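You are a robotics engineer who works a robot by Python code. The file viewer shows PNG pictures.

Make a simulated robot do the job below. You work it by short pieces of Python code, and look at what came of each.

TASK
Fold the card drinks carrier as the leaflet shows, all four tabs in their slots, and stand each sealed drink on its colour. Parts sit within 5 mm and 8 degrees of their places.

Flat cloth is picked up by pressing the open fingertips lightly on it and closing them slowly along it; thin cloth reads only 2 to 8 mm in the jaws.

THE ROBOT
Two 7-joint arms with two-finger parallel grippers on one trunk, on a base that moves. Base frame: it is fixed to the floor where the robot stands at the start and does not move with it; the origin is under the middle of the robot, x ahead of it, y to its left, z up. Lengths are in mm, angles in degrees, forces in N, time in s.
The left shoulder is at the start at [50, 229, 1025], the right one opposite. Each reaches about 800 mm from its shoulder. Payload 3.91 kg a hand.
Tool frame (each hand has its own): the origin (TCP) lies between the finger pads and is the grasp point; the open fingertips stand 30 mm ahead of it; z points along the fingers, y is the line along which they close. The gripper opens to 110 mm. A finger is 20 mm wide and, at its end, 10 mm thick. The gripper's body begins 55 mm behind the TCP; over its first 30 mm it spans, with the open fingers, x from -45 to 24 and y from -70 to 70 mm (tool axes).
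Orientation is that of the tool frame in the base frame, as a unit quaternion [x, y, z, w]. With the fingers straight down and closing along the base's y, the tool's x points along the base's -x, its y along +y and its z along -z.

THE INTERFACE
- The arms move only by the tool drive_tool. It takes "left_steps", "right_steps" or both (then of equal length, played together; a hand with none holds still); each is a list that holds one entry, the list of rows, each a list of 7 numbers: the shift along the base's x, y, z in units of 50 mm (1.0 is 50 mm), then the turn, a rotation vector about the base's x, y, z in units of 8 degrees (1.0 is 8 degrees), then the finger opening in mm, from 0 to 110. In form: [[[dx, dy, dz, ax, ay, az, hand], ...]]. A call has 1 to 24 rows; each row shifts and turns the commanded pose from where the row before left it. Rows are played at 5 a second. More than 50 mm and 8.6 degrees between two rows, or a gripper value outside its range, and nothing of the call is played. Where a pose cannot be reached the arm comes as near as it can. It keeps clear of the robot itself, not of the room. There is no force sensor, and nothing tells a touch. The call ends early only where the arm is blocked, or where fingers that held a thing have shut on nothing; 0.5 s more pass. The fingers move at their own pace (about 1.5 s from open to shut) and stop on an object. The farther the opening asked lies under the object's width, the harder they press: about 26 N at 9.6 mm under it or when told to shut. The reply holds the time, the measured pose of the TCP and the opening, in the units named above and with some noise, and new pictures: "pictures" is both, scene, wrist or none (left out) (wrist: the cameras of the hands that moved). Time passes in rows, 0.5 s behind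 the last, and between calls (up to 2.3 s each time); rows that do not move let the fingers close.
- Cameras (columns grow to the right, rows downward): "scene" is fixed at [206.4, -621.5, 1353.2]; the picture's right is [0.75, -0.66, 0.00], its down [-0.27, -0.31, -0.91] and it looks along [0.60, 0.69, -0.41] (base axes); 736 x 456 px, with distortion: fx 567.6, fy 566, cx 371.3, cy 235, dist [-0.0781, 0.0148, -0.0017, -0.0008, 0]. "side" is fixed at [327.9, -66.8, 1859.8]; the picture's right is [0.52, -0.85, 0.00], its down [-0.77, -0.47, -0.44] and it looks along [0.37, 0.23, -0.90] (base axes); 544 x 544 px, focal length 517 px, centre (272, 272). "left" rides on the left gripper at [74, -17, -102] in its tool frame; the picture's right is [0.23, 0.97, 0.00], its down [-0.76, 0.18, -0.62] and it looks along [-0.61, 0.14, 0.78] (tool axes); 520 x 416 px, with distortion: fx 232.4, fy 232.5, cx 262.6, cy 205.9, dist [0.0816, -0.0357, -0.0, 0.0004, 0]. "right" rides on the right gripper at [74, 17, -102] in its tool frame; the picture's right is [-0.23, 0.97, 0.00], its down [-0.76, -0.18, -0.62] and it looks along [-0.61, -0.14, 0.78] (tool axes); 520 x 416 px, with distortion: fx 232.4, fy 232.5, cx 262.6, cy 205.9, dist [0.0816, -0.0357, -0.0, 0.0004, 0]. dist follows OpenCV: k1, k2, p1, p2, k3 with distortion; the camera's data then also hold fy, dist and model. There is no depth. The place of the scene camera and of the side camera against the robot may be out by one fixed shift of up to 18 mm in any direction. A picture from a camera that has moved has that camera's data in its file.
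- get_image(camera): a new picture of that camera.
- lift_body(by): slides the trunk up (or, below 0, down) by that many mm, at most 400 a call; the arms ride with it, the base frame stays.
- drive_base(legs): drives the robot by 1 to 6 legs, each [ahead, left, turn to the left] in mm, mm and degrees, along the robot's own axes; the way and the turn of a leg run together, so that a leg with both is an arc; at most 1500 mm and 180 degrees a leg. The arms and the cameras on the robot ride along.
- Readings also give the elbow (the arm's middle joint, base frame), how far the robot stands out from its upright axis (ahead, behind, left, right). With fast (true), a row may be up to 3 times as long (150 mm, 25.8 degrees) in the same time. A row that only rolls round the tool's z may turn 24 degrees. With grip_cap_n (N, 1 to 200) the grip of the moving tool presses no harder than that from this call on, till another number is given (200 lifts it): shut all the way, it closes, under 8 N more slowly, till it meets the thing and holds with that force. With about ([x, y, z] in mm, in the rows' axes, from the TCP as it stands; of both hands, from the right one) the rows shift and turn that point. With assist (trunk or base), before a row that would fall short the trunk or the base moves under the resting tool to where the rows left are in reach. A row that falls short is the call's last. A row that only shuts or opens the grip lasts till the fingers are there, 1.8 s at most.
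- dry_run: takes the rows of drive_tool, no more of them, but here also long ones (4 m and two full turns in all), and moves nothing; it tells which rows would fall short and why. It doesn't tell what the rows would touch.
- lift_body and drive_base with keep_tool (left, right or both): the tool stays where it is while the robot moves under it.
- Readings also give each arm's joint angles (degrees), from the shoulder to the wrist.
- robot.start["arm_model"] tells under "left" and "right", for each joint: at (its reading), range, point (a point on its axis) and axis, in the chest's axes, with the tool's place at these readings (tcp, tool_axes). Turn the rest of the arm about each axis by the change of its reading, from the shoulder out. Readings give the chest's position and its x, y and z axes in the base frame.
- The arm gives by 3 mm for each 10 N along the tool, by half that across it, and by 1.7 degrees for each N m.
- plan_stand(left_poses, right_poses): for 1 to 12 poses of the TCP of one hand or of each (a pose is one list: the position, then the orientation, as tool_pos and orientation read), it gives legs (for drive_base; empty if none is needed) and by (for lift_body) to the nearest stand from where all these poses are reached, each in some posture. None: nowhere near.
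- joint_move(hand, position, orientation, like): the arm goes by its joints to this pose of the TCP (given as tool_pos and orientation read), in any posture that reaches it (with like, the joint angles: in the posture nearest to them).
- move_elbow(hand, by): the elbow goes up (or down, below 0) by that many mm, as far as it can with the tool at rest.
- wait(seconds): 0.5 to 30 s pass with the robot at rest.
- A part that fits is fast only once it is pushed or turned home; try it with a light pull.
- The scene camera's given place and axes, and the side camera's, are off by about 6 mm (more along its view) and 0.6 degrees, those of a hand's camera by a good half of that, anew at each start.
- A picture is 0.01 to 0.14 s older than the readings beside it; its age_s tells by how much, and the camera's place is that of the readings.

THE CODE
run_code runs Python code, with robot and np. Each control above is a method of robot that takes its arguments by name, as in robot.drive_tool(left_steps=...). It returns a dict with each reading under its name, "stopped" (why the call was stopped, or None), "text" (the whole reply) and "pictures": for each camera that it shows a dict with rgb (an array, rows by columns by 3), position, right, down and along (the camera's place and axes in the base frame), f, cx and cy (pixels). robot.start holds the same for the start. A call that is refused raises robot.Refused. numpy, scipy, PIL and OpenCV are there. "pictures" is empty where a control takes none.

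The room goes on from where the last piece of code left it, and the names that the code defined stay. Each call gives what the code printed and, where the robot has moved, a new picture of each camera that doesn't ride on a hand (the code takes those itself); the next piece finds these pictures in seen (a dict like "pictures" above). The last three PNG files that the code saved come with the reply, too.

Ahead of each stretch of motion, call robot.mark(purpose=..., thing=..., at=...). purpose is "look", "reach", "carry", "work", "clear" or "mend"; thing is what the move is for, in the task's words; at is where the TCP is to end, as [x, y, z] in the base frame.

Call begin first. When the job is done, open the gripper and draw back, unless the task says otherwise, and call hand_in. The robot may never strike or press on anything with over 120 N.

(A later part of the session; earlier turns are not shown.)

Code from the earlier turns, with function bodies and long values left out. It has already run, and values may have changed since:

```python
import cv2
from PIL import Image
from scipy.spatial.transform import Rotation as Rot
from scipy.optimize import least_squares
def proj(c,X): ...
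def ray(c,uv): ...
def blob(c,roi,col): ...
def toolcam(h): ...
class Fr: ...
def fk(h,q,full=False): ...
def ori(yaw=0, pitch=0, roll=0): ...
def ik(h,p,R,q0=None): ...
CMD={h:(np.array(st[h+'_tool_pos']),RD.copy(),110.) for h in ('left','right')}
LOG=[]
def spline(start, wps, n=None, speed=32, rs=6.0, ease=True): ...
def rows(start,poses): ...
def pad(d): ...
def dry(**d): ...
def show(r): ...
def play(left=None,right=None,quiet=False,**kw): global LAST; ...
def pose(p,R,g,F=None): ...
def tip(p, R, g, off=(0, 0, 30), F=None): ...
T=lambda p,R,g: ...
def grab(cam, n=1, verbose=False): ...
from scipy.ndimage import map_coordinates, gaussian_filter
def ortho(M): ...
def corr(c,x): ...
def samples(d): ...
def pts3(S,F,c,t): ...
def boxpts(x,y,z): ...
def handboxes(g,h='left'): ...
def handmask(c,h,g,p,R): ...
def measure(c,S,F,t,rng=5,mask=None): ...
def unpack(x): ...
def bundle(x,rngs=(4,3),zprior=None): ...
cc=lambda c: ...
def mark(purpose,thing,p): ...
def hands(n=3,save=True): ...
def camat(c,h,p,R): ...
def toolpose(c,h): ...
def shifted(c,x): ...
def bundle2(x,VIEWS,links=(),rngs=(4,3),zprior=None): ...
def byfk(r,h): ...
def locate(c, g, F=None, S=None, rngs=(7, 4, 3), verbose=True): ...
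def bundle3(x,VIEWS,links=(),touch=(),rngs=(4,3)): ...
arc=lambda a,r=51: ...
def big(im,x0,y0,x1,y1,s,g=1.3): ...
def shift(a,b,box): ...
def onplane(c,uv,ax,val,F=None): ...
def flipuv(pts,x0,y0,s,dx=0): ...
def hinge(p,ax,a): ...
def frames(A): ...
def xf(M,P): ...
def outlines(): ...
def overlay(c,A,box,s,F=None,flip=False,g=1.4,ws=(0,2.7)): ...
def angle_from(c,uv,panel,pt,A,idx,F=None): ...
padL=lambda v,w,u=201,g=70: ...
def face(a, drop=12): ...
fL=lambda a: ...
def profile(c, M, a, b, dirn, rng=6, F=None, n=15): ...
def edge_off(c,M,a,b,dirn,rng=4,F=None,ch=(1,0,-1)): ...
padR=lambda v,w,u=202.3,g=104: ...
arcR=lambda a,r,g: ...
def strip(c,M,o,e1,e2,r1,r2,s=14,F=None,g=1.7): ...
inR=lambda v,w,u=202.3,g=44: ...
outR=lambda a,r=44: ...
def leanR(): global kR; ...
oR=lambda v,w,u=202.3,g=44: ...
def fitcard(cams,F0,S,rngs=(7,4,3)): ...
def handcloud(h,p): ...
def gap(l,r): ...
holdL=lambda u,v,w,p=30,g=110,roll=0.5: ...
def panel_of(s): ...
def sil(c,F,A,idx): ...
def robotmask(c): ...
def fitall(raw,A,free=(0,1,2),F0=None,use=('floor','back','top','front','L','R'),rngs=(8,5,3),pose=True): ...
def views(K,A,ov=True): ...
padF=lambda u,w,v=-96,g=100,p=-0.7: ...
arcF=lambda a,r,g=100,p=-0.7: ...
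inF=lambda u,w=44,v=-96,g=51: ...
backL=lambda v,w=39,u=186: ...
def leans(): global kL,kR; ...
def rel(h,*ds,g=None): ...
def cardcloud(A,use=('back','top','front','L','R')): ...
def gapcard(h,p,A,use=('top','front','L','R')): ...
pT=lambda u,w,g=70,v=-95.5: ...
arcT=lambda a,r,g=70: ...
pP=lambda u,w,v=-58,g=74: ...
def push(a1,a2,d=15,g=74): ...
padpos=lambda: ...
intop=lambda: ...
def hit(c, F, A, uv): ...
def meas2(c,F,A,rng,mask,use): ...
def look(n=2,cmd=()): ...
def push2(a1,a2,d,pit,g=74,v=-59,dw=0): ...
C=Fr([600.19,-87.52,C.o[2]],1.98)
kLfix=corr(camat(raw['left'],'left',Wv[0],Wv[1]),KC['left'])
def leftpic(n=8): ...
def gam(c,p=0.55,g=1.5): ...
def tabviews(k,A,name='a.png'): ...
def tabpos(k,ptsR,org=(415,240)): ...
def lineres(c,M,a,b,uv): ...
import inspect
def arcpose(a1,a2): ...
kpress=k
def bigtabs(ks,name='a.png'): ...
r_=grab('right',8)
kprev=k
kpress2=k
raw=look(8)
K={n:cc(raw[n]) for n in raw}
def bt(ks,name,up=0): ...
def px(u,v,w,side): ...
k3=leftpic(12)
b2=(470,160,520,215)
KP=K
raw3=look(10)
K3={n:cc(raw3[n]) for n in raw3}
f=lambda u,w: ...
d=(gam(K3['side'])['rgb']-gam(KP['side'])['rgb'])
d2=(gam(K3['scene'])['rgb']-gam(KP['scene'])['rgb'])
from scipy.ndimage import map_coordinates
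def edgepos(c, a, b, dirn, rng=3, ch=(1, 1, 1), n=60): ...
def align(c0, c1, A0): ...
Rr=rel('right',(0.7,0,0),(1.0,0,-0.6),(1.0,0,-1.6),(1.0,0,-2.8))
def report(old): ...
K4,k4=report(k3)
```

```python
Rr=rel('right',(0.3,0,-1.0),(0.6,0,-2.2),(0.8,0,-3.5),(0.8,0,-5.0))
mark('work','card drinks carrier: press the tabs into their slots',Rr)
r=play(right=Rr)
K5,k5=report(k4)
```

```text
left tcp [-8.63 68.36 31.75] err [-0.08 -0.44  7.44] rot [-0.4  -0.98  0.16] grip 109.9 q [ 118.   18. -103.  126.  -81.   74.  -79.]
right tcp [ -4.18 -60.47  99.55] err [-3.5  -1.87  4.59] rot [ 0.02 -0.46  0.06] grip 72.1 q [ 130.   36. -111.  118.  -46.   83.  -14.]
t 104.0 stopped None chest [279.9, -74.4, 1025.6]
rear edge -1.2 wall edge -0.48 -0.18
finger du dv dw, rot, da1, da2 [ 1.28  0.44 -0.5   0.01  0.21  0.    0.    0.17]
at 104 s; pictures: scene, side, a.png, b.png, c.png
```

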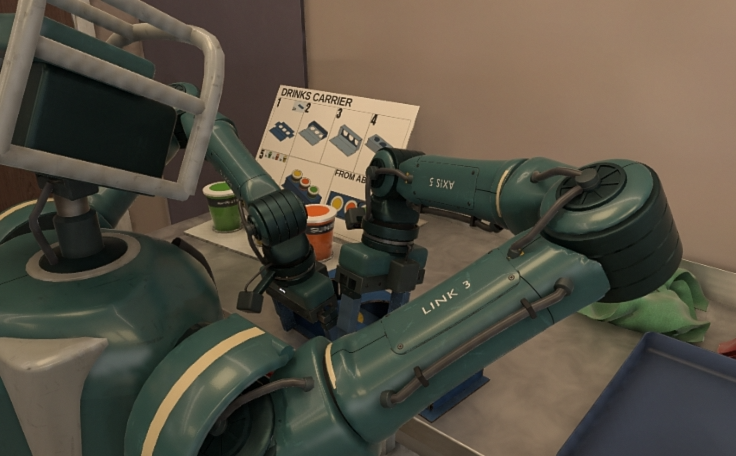

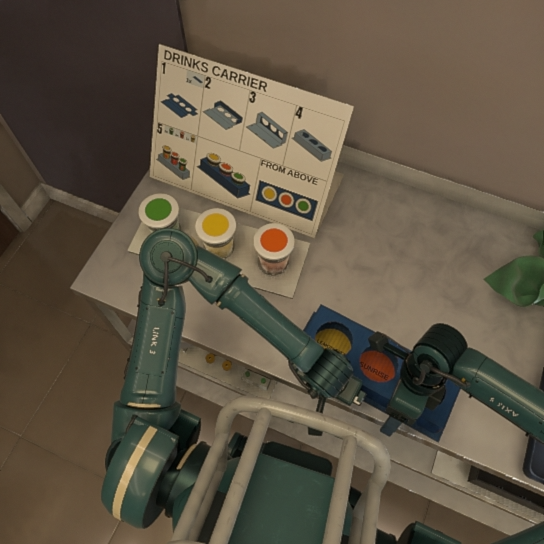

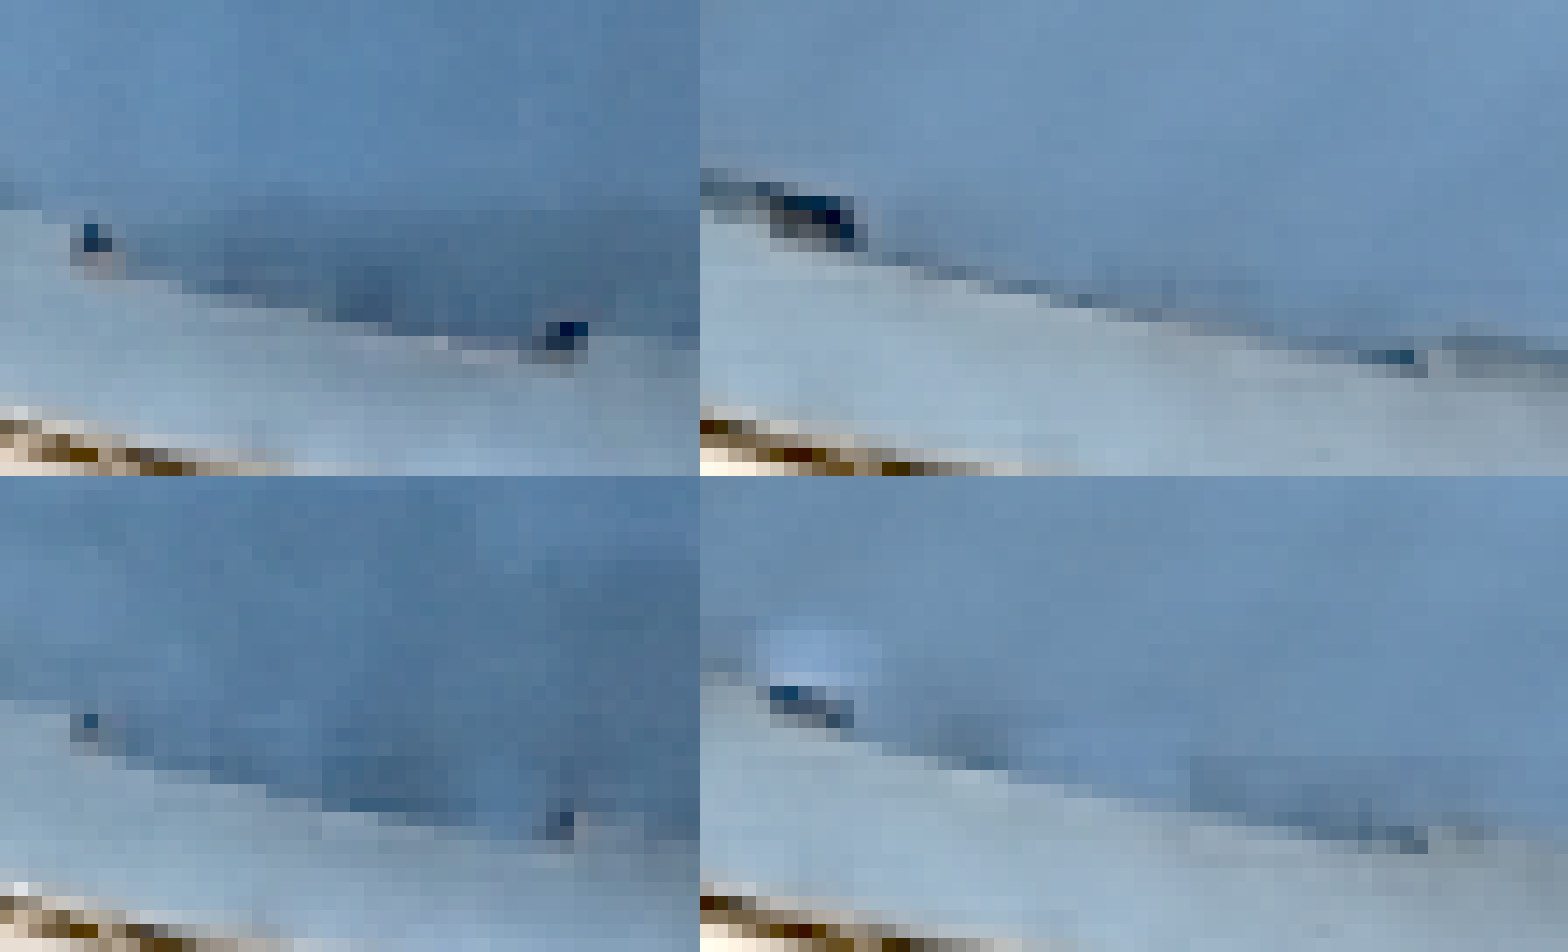

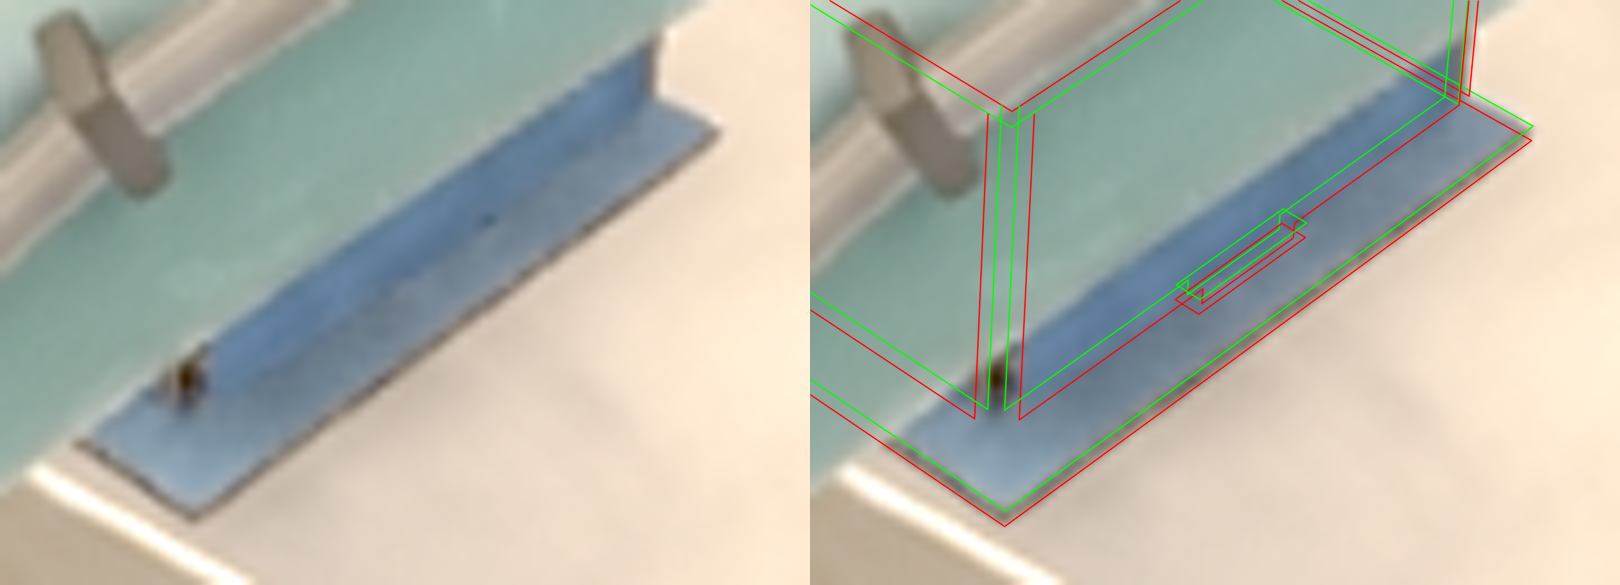

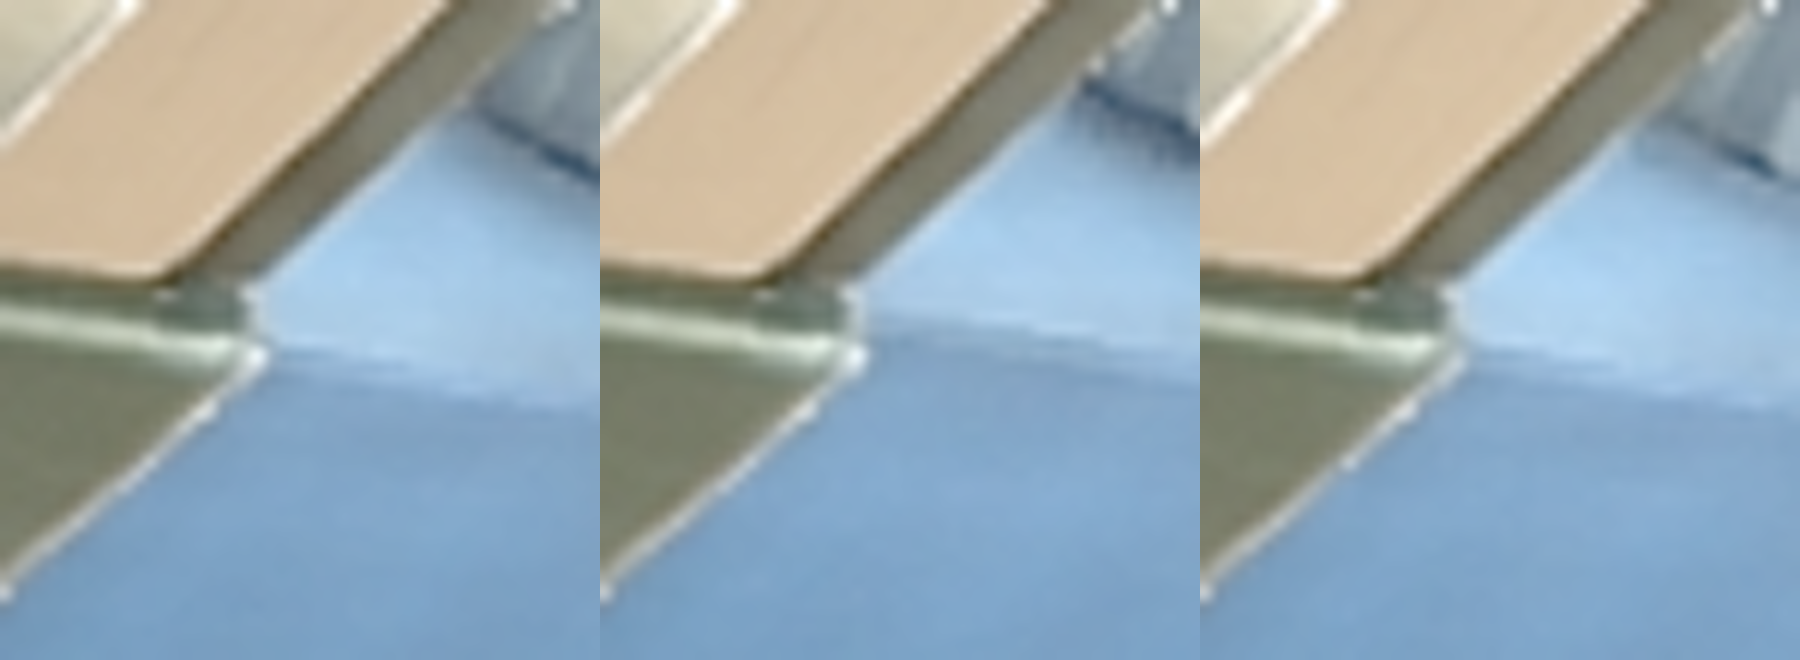

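```python
def absfit(c0,A0=(90,88.6),name=None,tt=2.9):
    def model(x):
        a1,a2,rd,rh,cr=x[:5]; T=frames([a1,a2,90,90,90])['top']; out=[]
        # discs
        for vc,angs in ((0,np.arange(-165,0,4)),(-94.6,np.arange(-85,5,5))):
            a=np.radians(angs); d=np.c_[np.cos(a),np.sin(a),0*a]; P=np.array([64.1,vc,2.8])+rd*d; out.append(('disc',P,P+d))
        for vc,segs in ((0,(0,1,14,15)),(-94.6,(2,3,4,5,6)),(0,(8,9,10,11,12,13))):
            P=[];Q=[]
            for s_ in segs:
                a,b=s_*np.pi/8,(s_+1)*np.pi/8
                for t in (.2,.35,.5,.65,.8):
                    p=rh*((1-t)*np.array([np.cos(a),np.sin(a),0])+t*np.array([np.cos(b),np.sin(b),0]))+[223.4,vc,0]; P.append(p); Q.append(p+[np.cos((a+b)/2),np.sin((a+b)/2),0])
            out.append(('hole' if len(segs)<6 else 'holefar',xf(T,np.array(P)),xf(T,np.array(Q))))
        cam=C.l(camof(x)['position'])
        for h,vs,sg in ((171,np.arange(-135,-45,5),-1),(275.8,np.arange(-115,-5,5),1)):
            P=xf(T,np.c_[np.full(len(vs),h),vs,np.full(len(vs),1.35)]); d=(P-cam); d[:,1]=0; d/=np.linalg.norm(d,axis=1,keepdims=True); n=np.c_[d[:,2],0*vs,-d[:,0]]*sg
            out.append(('edge',P+cr*n,P+(cr+1)*n))
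        return out
    def camof(x):
        c=dict(c0); R=Rot.from_rotvec(np.radians(x[8:11])).as_matrix(); c['position']=c0['position']+C.R@x[5:8]
        for kx in ('right','down','along'): c[kx]=R@c0[kx]
        return c
    x=np.r_[A0,33,36.3,1.35,np.zeros(6)]; im=gam(c0)['rgb']
    for it,rng in enumerate((7,4,2.5)):
        obs=[]; c=camof(x)
        for kind,P,Q in model(x):
            p=proj(c,C.w(P)); n=proj(c,C.w(Q))-p
            if kind!='edge' or True:
                Tn=np.cross(Q-P,[0,0,1]) if kind!='edge' else np.tile([0,1,0],(len(P),1)); t=proj(c,C.w(P+Tn*.5))-p; t/=np.linalg.norm(t,axis=1,keepdims=True); n=n-(n*t).sum(1,keepdims=True)*t
            n/=np.linalg.norm(n,axis=1,keepdims=True); r_=rng if kind=='disc' else min(rng,3); s=np.arange(-r_-2,r_+2.01,.1)
            uv=p[:,None]+s[None,:,None]*n[:,None]; pr=np.stack([map_coordinates(im[...,i],[uv[...,1],uv[...,0]],order=1,mode='nearest') for i in range(3)],-1)
            g=gaussian_filter(pr,(0,5,0),order=(0,1,0),mode='nearest'); sc=g[...,2] if kind in('hole','holefar') else (-g.sum(-1) if kind=='disc' else g.sum(-1))
            if kind=='hole': sc=np.abs(g).sum(-1)
            sc[:,abs(s)>r_]=0; j=sc.argmax(1); ok=(p[:,0]>3)&(p[:,0]<516)&(p[:,1]>3)&(sc.max(1)>.5)
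            obs.append((p+s[j][:,None]*n,n,ok))
        def res(x,parts=False):
            c=camof(x); r=[(((proj(c,C.w(P))-o)*n).sum(1))[ok]/.3 for (kind,P,Q),(o,n,ok) in zip(model(x),obs)]
            return r if parts else np.concatenate(r+[x[5:8]/[2,2,1.0],x[8:11]/.15,[(x[4]-1.35)/.3]])
        s_=least_squares(res,x,loss='soft_l1',f_scale=1.5); x=s_.x
    sd=np.sqrt(np.diag(np.linalg.inv(s_.jac.T@s_.jac)))
    print('a1 a2 rd rh cr',x[:5],'+-',sd[:5],'cam',x[5:],[round(float(np.median(abs(r)))*.3,2) for r in res(x,True)])
    if name:
        I=np.ascontiguousarray(big(im[::-1,::-1],0,150,290,416,4,1.0)); c=camof(x)
        for (kind,P,Q),(o,n,ok) in zip(model(x),obs):
            for q,col in ((proj(c,C.w(P)),(255,0,0)),(o[ok],(0,255,0))):
                for a in (np.array([519,415])-q+.5-[0,150])*4: cv2.circle(I,(int(a[0]),int(a[1])),1,col,-1)
        Image.fromarray(I).save(name)
    return x,camof(x)
x,cR=absfit(K5['right'],name='a.png')
for q in (KP,K3,K4): absfit(q['right'])
```

```text
a1 a2 rd rh cr [96.91 82.79 35.34 36.7   1.04] +- [0.51 0.18 0.1  0.03 0.08] cam [-7.62 -1.87 -0.5   0.62 -0.83  0.26] [0.89, 0.73, 0.26, 0.17, 0.14, 0.32, 0.31]
a1 a2 rd rh cr [95.89 83.21 34.04 36.68  0.74] +- [0.24 0.17 0.12 0.03 0.08] cam [-5.86 -2.46  0.14  0.71 -0.22  0.22] [1.57, 0.67, 0.26, 0.1, 0.12, 0.27, 0.24]
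a1 a2 rd rh cr [94.01 84.81 36.25 36.7   0.9 ] +- [0.43 0.18 0.12 0.03 0.07] cam [-5.13 -2.88  0.1   0.81 -0.56  0.18] [0.91, 0.16, 0.16, 0.13, 0.18, 0.26, 0.4]
a1 a2 rd rh cr [96.26 83.06 34.37 36.75  0.81] +- [0.55 0.18 0.12 0.03 0.08] cam [-8.06 -3.02 -0.71  1.04 -0.9   0.28] [1.62, 0.25, 0.27, 0.12, 0.17, 0.47, 0.47]
at 104 s; pictures: a.png
```

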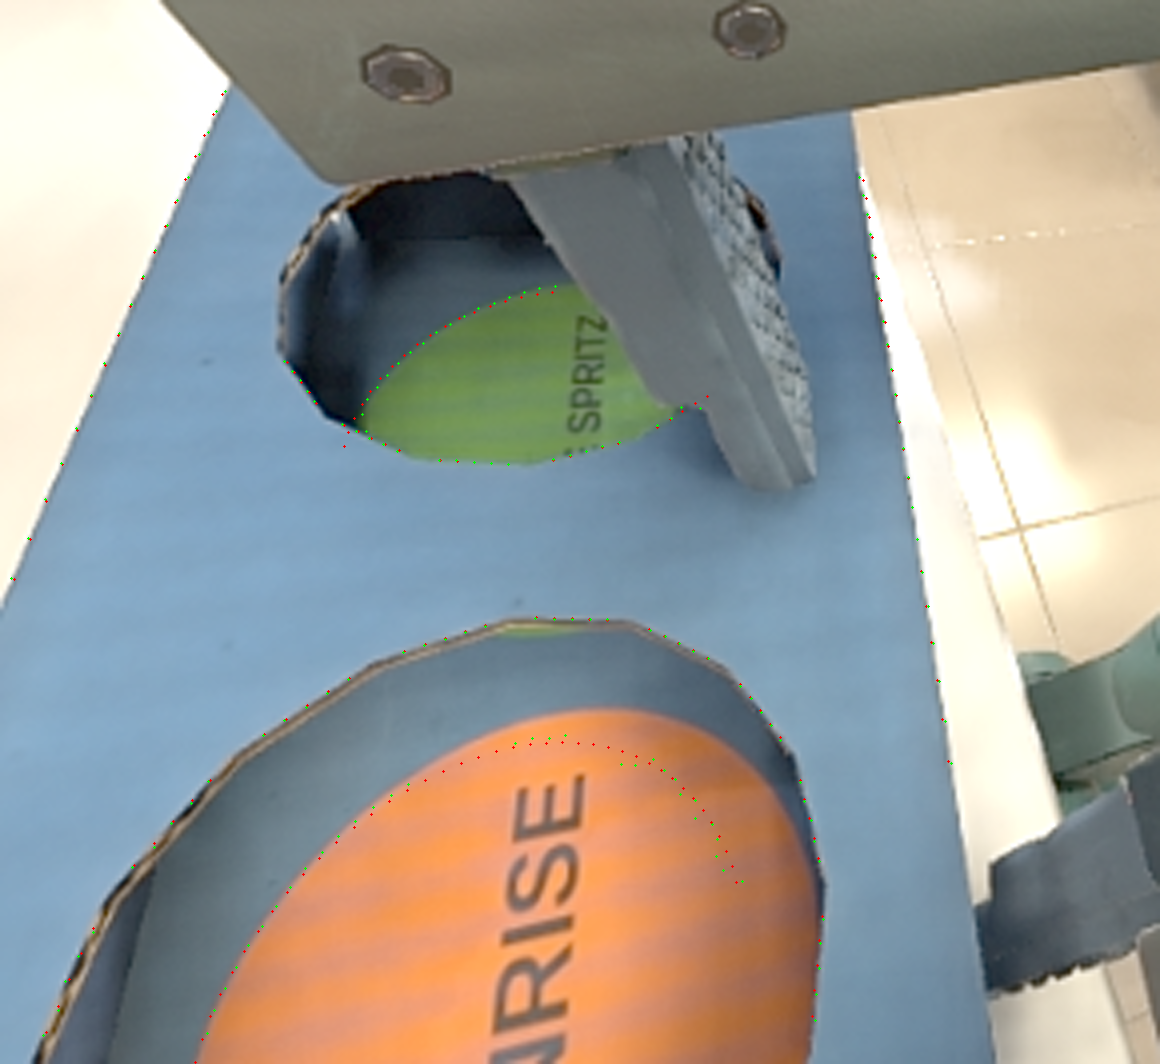

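```python
src=inspect.getsource(absfit).replace('np.r_[A0,33,36.3,1.35','np.r_[A0,40.5,36.7,1.35').replace('np.arange(-165,0,4)','np.arange(-145,0,4)').replace('np.arange(-85,5,5)','np.arange(-85,-5,5)')
exec(src)
x,cR=absfit(K5['right'],name='a.png')
for q in (KP,K3,K4): absfit(q['right'])
```

```text
a1 a2 rd rh cr [90.19 88.75 40.76 36.53  1.02] +- [0.17 0.15 0.07 0.03 0.06] cam [ 1.14  0.49 -0.5  -0.43  0.01  0.02] [0.17, 0.05, 0.2, 0.1, 0.11, 0.08, 0.1]
a1 a2 rd rh cr [90.13 88.71 40.81 36.53  1.08] +- [0.16 0.14 0.07 0.03 0.06] cam [ 0.34  0.59 -0.07 -0.47  0.02  0.06] [0.1, 0.08, 0.21, 0.1, 0.11, 0.09, 0.11]
a1 a2 rd rh cr [89.54 88.77 40.79 36.56  1.1 ] +- [0.16 0.14 0.07 0.03 0.06] cam [ 0.69 -0.22 -0.16 -0.29 -0.    0.05] [0.1, 0.1, 0.11, 0.1, 0.16, 0.06, 0.09]
a1 a2 rd rh cr [89.66 88.91 40.73 36.55  1.08] +- [0.17 0.15 0.07 0.03 0.06] cam [ 0.72  0.68 -0.74 -0.46 -0.    0.05] [0.11, 0.1, 0.21, 0.1, 0.19, 0.09, 0.12]
at 104 s; pictures: a.png
```

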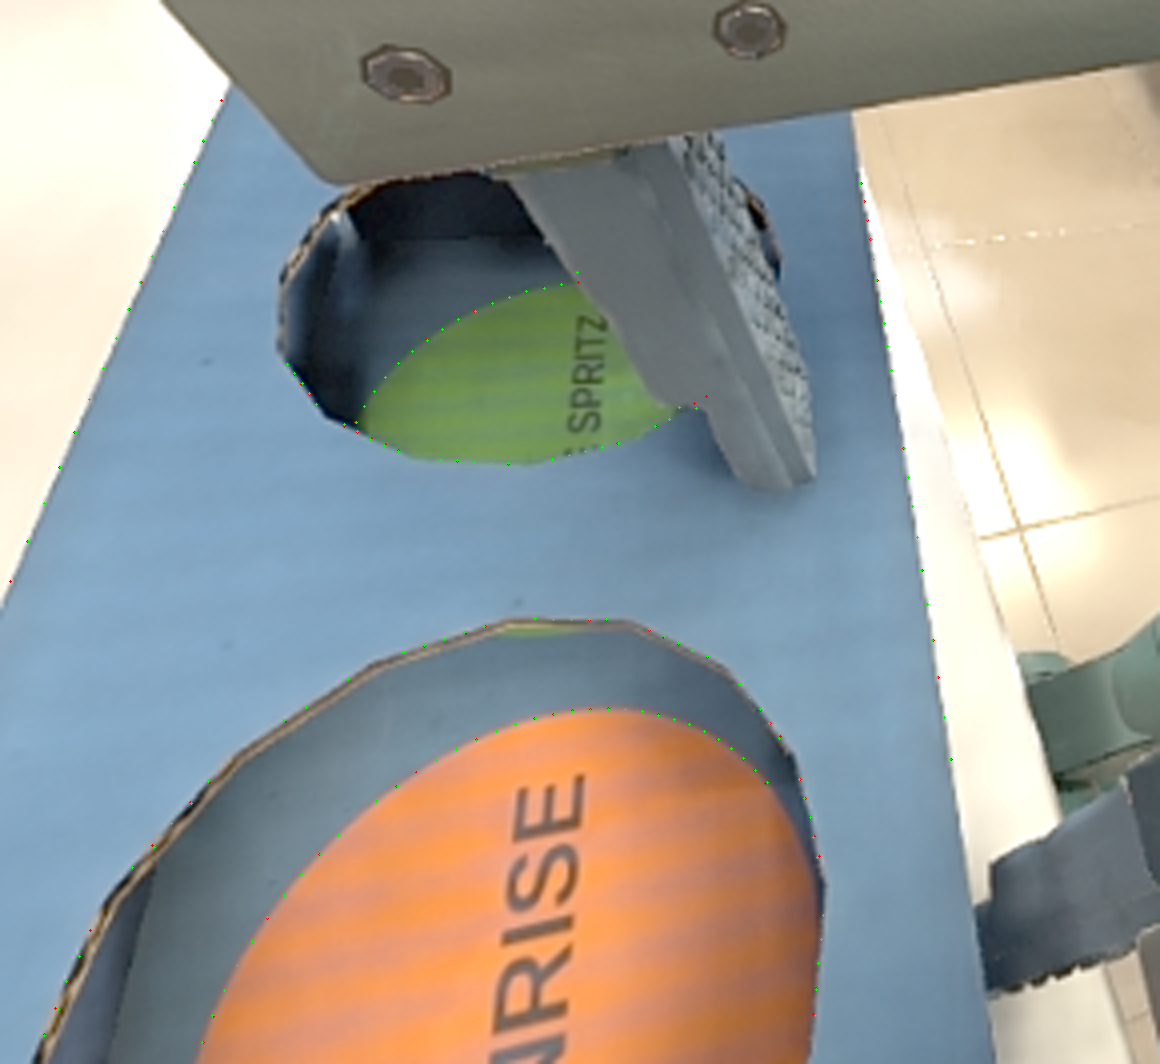

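```python
for cmd,r in LOG[-17:]:
    Rm=Rot.from_quat(r['right_orientation']).as_matrix() if 'right_orientation' in r else None
    e=np.degrees(Rot.from_matrix(Rm@cmd['right'][1].T).as_rotvec())@C.R
    print(C.l(cmd['right'][0]), C.l(np.array(r['right_tool_pos']))-C.l(cmd['right'][0]),e,cmd['right'][2],[v for k_,v in r.items() if 'right' in k_ and ('open' in k_ or 'grip' in k_ or 'hand' in k_)])
print(list(LOG[-1][1].keys()))
def shift(a,b,box):
    x0,y0,x1,y1=box; A_=gaussian_filter(a[::-1,::-1].mean(2),.8).astype(np.float32); B_=gaussian_filter(b[::-1,::-1].mean(2),.8).astype(np.float32)
    W=np.array([[1,0,x0],[0,1,y0]],np.float32); cv2.findTransformECC(A_[y0:y1,x0:x1].copy(),B_,W,cv2.MOTION_TRANSLATION,(3,100,1e-6),None,1); return W[:,2]-[x0,y0]
for nm,q in (('rel1',r_),('P2',KP['right']),('K4',K4['right']),('K5',K5['right'])):
    print(nm,'far finger',shift(K3['right']['rgb'],q['rgb'],(184,225,197,250)),'near finger',shift(K3['right']['rgb'],q['rgb'],(318,195,334,218)))
```

```text
[233.46 -93.7  109.58] [-2.97 -3.3   0.38] [-0.06 -0.11 -0.31] 70.0 [69.9]
[229.89 -55.69  86.97] [-0.93 -1.84 -1.62] [-0.11 -0.05  0.06] 74.0 [74.0]
[103.18 -57.96 139.56] [ 0.69 -2.85  0.19] [-0.11 -0.22 -0.  ] 74.0 [74.4]
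[ 48.84 -58.85 132.56] [-1.48 -1.2   1.2 ] [-0.29 -0.38 -0.56] 74.0 [74.2]
[ 48.84 -58.85 132.56] [-0.39 -1.54  0.8 ] [-0.12 -0.21 -0.32] 74.0 [73.7]
[ 48.84 -58.85 132.56] [-0.69 -1.53  0.7 ] [-0.13 -0.38 -0.32] 74.0 [73.8]
[  4.94 -58.6  108.2 ] [ 0.39 -1.6   1.55] [-0.04 -0.22  0.23] 74.0 [73.7]
[  4.44 -58.6  114.2 ] [ 1.89 -1.74 -0.15] [-0.15  0.04 -0.  ] 74.0 [73.7]
[ -2.75 -58.6  104.91] [ 0.71 -0.65  0.54] [-0.07 -0.05 -0.01] 74.0 [73.7]
[ -6.08 -58.6   98.76] [ 2.46 -2.89  0.99] [-0.05 -0.37  0.15] 74.0 [73.8]
[ -5.78 -58.6   92.76] [ 1.3  -1.86  6.69] [-0.26 -1.18 -0.07] 74.0 [73.3]
[ -4.78 -58.6  102.76] [-1.54 -2.8  -0.71] [-0.15 -0.12 -0.  ] 74.0 [74.4]
[ -3.88 -58.6  101.56] [-0.61 -1.96 -0.31] [-0.17 -0.12 -0.16] 74.0 [73.7]
[ -4.28 -58.6   96.56] [-0.72 -2.35  3.29] [-0.17 -0.62 -0.08] 74.0 [73.2]
[ -2.48 -58.6  102.76] [-1.21 -2.19 -0.61] [-0.15 -0.12 -0.  ] 74.0 [73.5]
[ -1.48 -58.6   99.96] [-1.91 -2.2   1.59] [-0.08 -0.22 -0.09] 74.0 [72.7]
[ -0.68 -58.6   94.96] [-3.5  -1.87  4.59] [ 0.02 -0.46  0.06] 74.0 [72.1]
['stopped', 'text', 'clock', 'left_tool_pos', 'left_orientation', 'left_grip_width', 'left_joint angles', 'left_elbow', 'right_tool_pos', 'right_orientation', 'right_grip_width', 'right_joint angles', 'right_elbow', "right joints allow a turn about the tool's z of", 'trunk travel left (down, up)', 'robot x, y, heading', 'stands out', 'chest position', 'chest axes']
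rel1 far finger [-0.2   0.46] near finger [0.8  0.08]
P2 far finger [0.66 0.37] near finger [-0.03  0.45]
K4 far finger [ 0.93 -0.05] near finger [-0.41  0.68]
K5 far finger [ 1.67 -0.21] near finger [-0.76 -0.01]
at 104 s; pictures: none, as the robot has not moved
```

```python
def to(*uw):
    p,R,g=CMD['right']; return [(C.w([u,-58.6,w]),R,g) for u,w in uw]
Rr=to((-1.6,98.5),(-2.2,102.6),(0.2,106),(2.2,108.5),(2.4,108.7),(2.4,107.6),(2.4,106.5))
mark('mend','card drinks carrier: lift the tabs clear and line them up',Rr)
r=play(right=Rr)
def report2(old):
    raw=look(8); K={n:cc(raw[n]) for n in raw}; k=leftpic(10)
    print('rear edge',edgepos(K['side'],[117.85,60,57.2],[117.85,140,57.2],[1,0,0],10))
    return K,k
K6,k6=report2(k5)
x,_=absfit(K6['right'],(86,89.5),'b.png')
tabviews(k6,[x[0],x[1],90,90,90])
s=K6['scene']; b=(410,365,500,430)
Image.fromarray(np.hstack([big(gam(s)['rgb'],*b,9,1.2),overlay(gam(s),[x[0],x[1],90,90,90],b,9,g=1.2)])).save('c.png')
```

```text
left tcp [-8.53 68.36 31.75] err [ 0.02 -0.44  7.44] rot [-0.4  -0.86  0.16] grip 109.9 q [ 118.   18. -102.  126.  -81.   74.  -79.]
right tcp [  1.61 -60.77 105.25] err [-0.79 -2.17 -1.25] rot [ 0.11 -0.05  0.13] grip 73.5 q [ 131.   36. -111.  117.  -44.   84.  -15.]
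t 105.7 stopped None chest [280.3, -74.3, 1023.2]
rear edge 3.75
a1 a2 rd rh cr [85.13 88.69 41.11 36.58  1.54] +- [0.17 0.18 0.07 0.03 0.06] cam [ 0.74 -0.27 -0.21 -0.33 -0.05  0.27] [0.09, 0.17, 0.2, 0.13, 0.19, 0.12, 0.34]
at 106 s; pictures: scene, side, b.png, a.png, c.png
```

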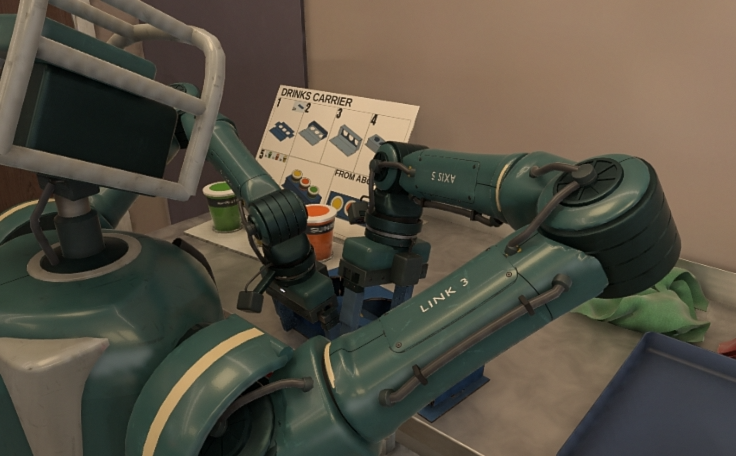

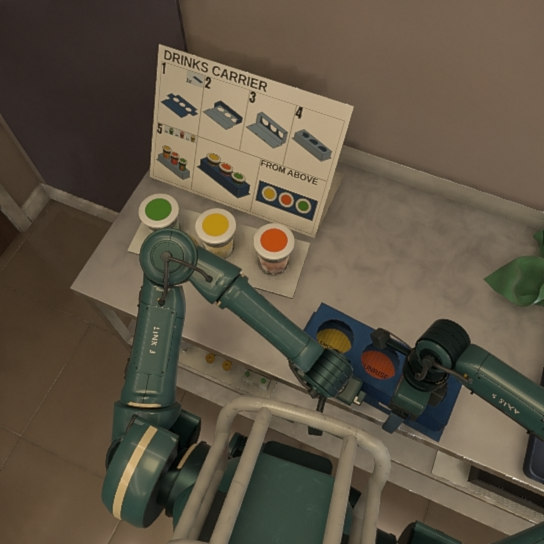

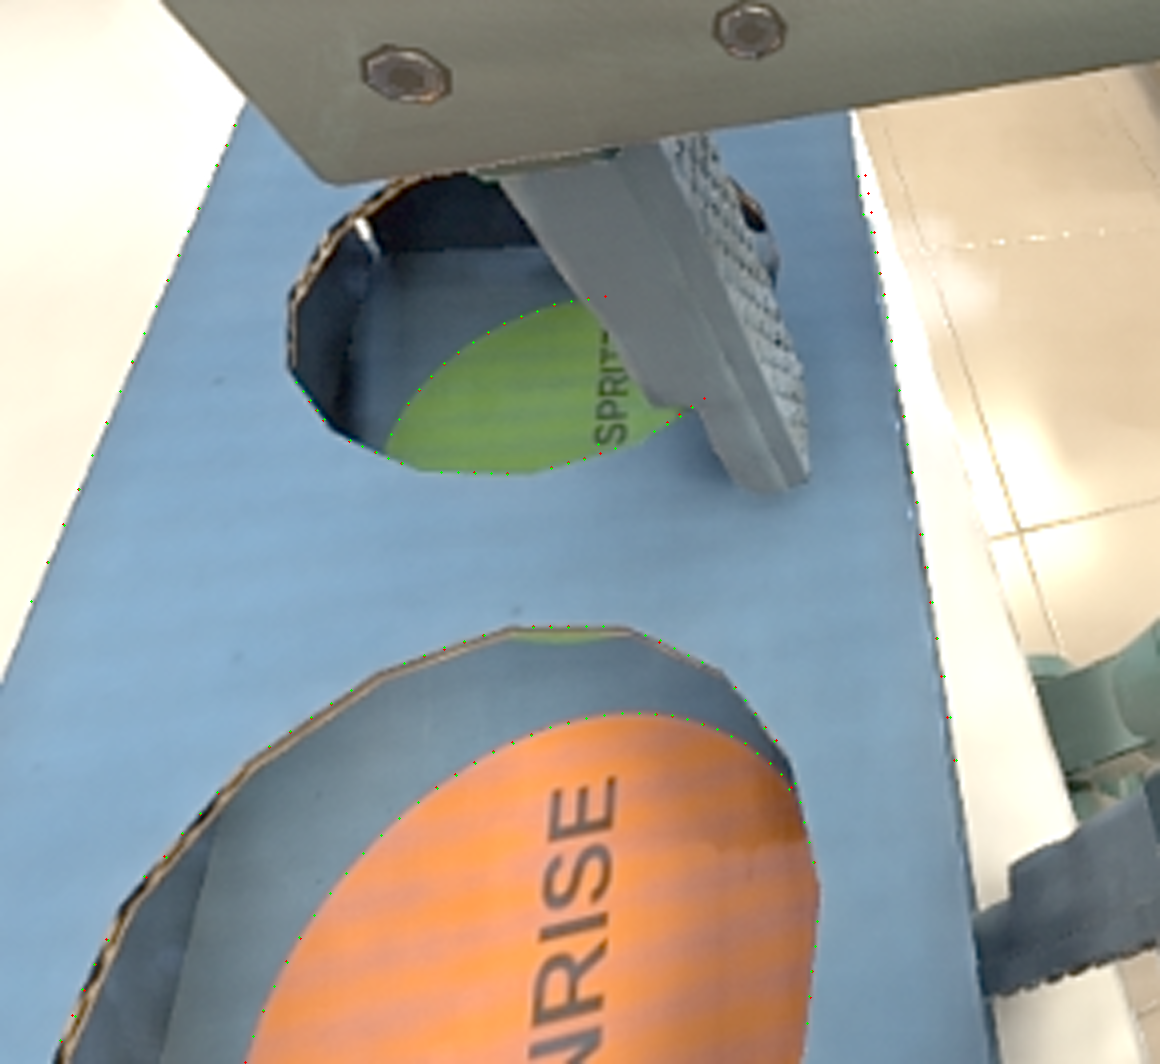

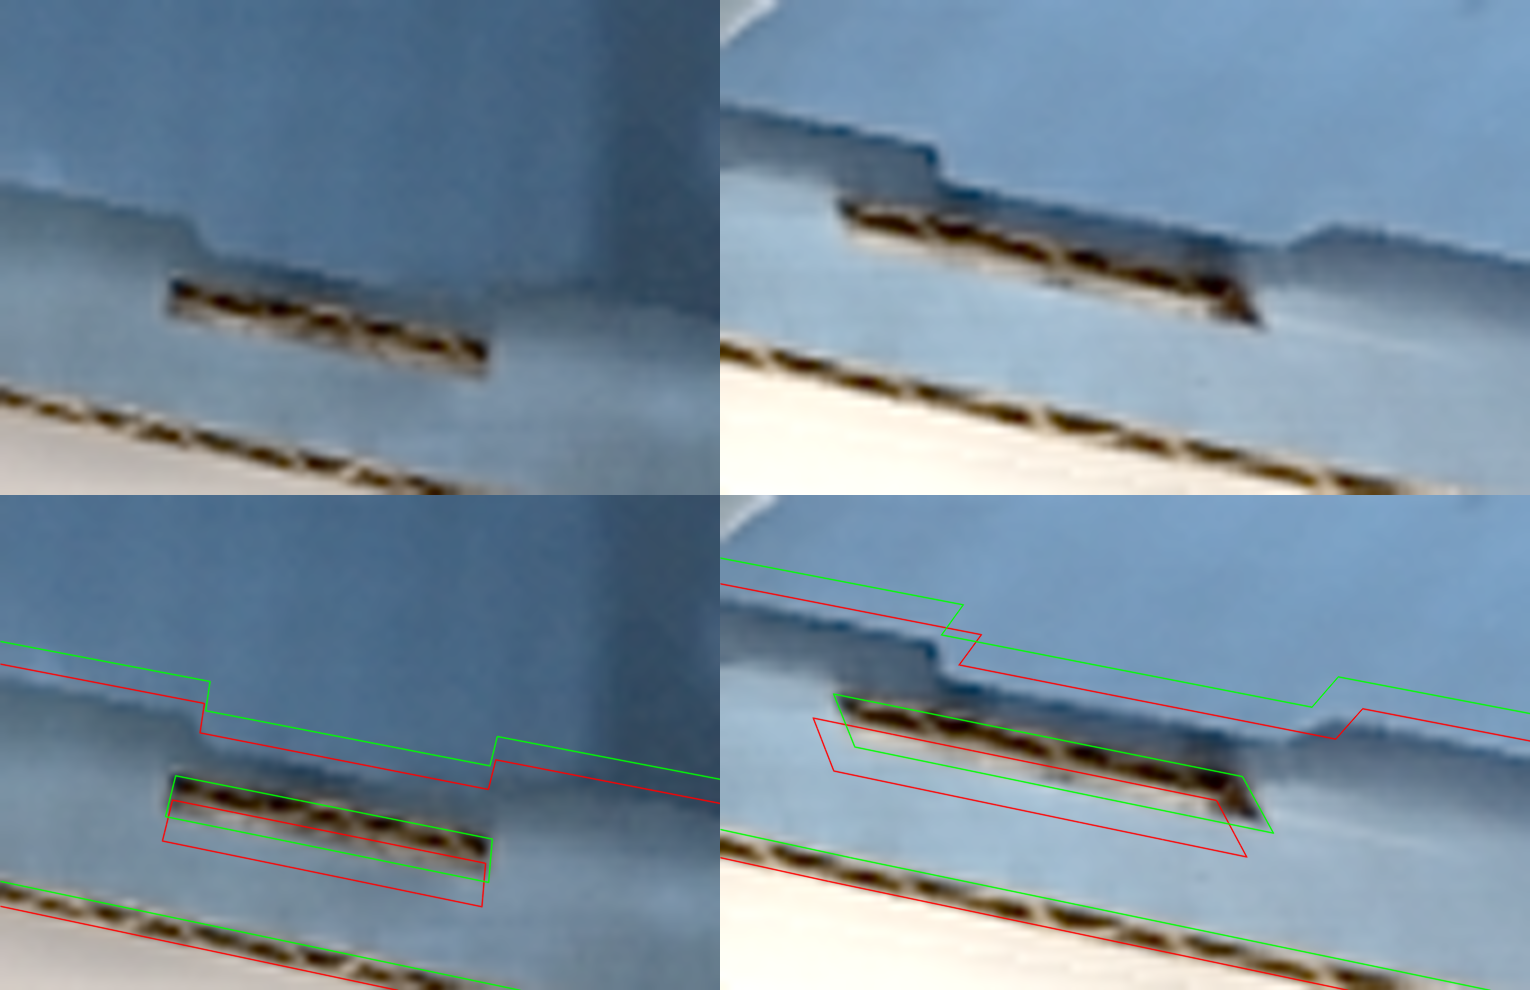

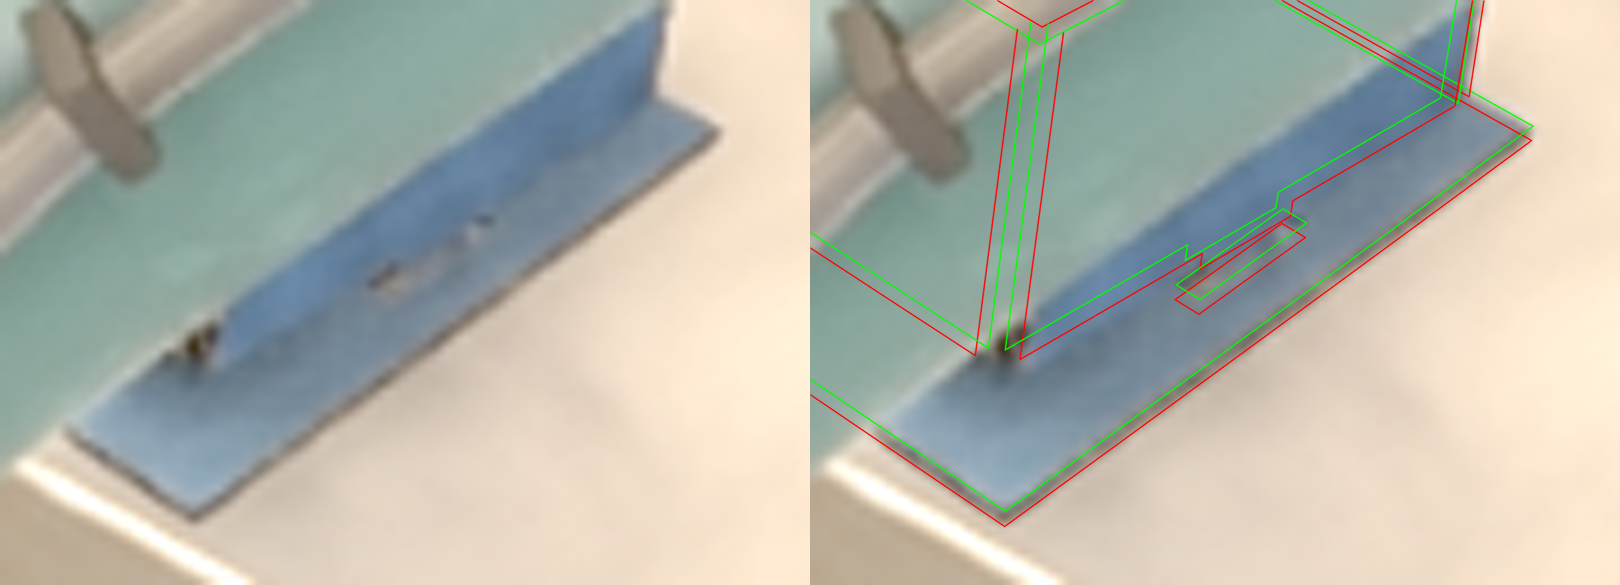

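```python
print(tabpos(k6,[(937,147),(1332,224)]))
x,_=absfit(K6['right'],(85.2,90.6),'b.png')
print(align(KP['right'],K5['right'],[90,88.7,90,90,90]))
for a in [(85.1,90.5),(85.1,90.8)]:
    M=frames([*a,90,90,90]); print(a,xf(M['front'],[[328.7,47,0]]))
```

```text
outer edge u,w,halfwidth [11.41 11.68 10.92] [-0.    0.01  0.   -0.01] radius from the rear crease 105.59771052964496
[11.41 11.68 10.92]
a1 a2 rd rh cr [85.13 88.73 41.1  36.59  1.54] +- [0.17 0.18 0.07 0.03 0.06] cam [ 0.74 -0.25 -0.21 -0.33 -0.05  0.27] [0.09, 0.19, 0.2, 0.14, 0.2, 0.11, 0.34]
[ 1.28  0.44 -0.51  0.01  0.21  0.    0.    0.16]
(85.1, 90.5) [[11.26 47.   11.05]]
(85.1, 90.8) [[11.49 47.   10.48]]
at 106 s; pictures: b.png
```

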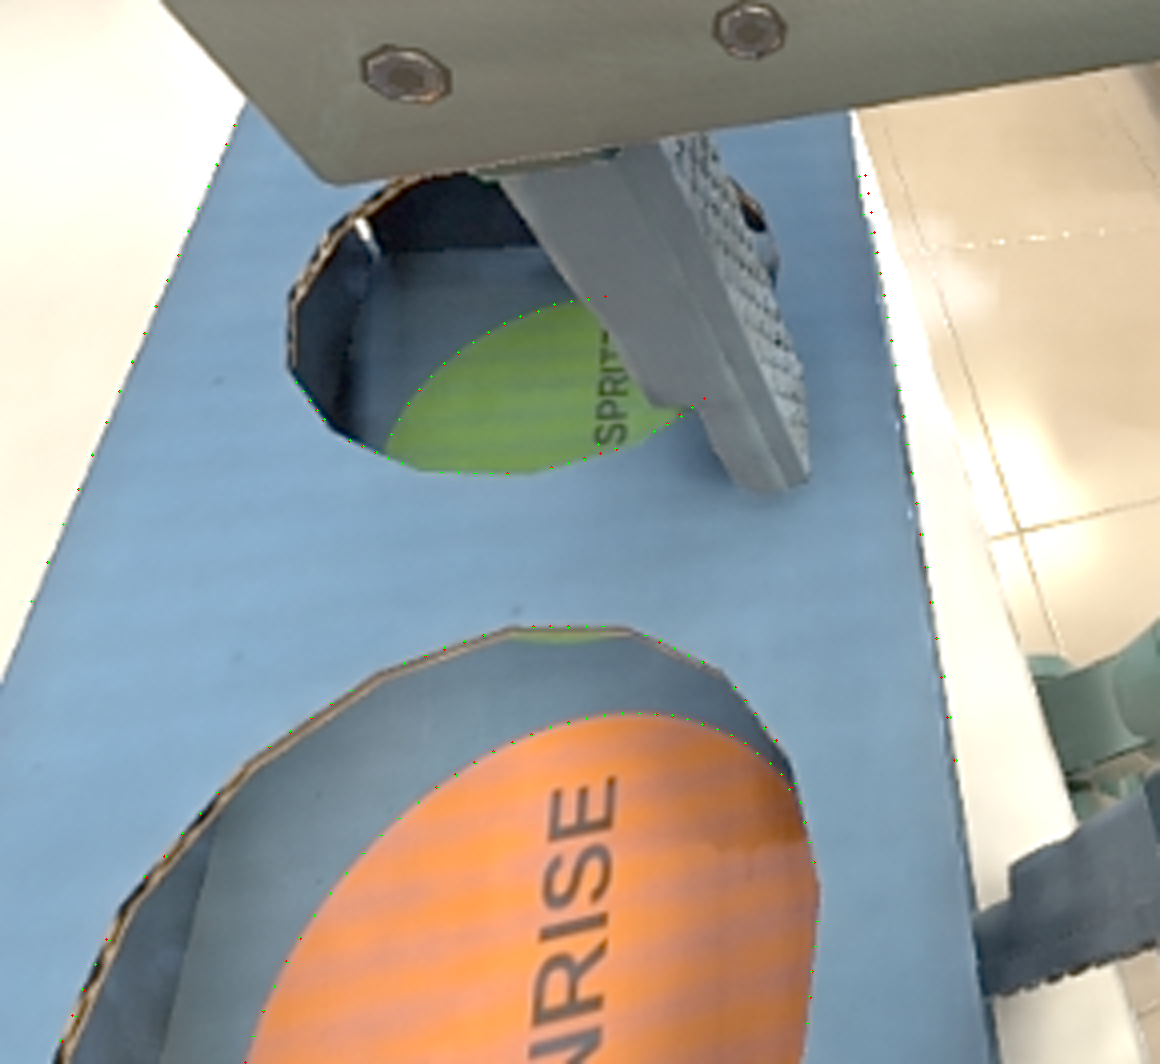

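```python
src2=src.replace(",(275.8,np.arange(-115,-5,5),1))",",)").replace("[(x[4]-1.35)/.3]","[(x[4]-1.1)/.1,(x[2]-40.8)/.05]").replace("(-94.6,(2,3,4,5,6))","(-94.6,(2,3,4,5))").replace("np.arange(-85,-5,5)","np.arange(-75,-5,5)")
exec(src2)
for q in (KP,K3,K4,K5): absfit(q['right'])
x,_=absfit(K6['right'],(85.2,90.4),'b.png')
Image.fromarray(overlay(gam(_),[x[0],x[1],90,90,90],(150,150,300,416),5,flip=True,g=1.0)).save('c.png')
bt([kLfix,k6],'a.png',up=6)
```

```text
a1 a2 rd rh cr [90.13 88.53 40.81 36.55  1.11] +- [0.16 0.28 0.04 0.03 0.08] cam [ 0.29  0.35  0.03 -0.4   0.01  0.1 ] [0.11, 0.09, 0.2, 0.1, 0.12, 0.1]
a1 a2 rd rh cr [89.49 88.8  40.81 36.55  1.07] +- [0.16 0.27 0.04 0.03 0.08] cam [ 0.79 -0.09 -0.12 -0.33  0.02  0.01] [0.1, 0.1, 0.11, 0.1, 0.15, 0.1]
a1 a2 rd rh cr [89.57 88.82 40.78 36.56  1.09] +- [0.16 0.28 0.04 0.03 0.08] cam [ 0.92  0.64 -0.62 -0.46  0.06  0.06] [0.11, 0.1, 0.3, 0.1, 0.19, 0.09]
a1 a2 rd rh cr [90.18 88.45 40.82 36.55  1.1 ] +- [0.16 0.29 0.04 0.03 0.08] cam [ 1.1   0.31 -0.37 -0.39  0.01  0.07] [0.11, 0.06, 0.24, 0.14, 0.1, 0.11]
a1 a2 rd rh cr [85.02 89.82 40.82 36.56  1.14] +- [0.16 0.3  0.04 0.03 0.08] cam [ 0.89  0.11 -0.58 -0.37 -0.01  0.16] [0.1, 0.09, 0.11, 0.11, 0.1, 0.1]
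at 106 s; pictures: b.png, c.png, a.png
```

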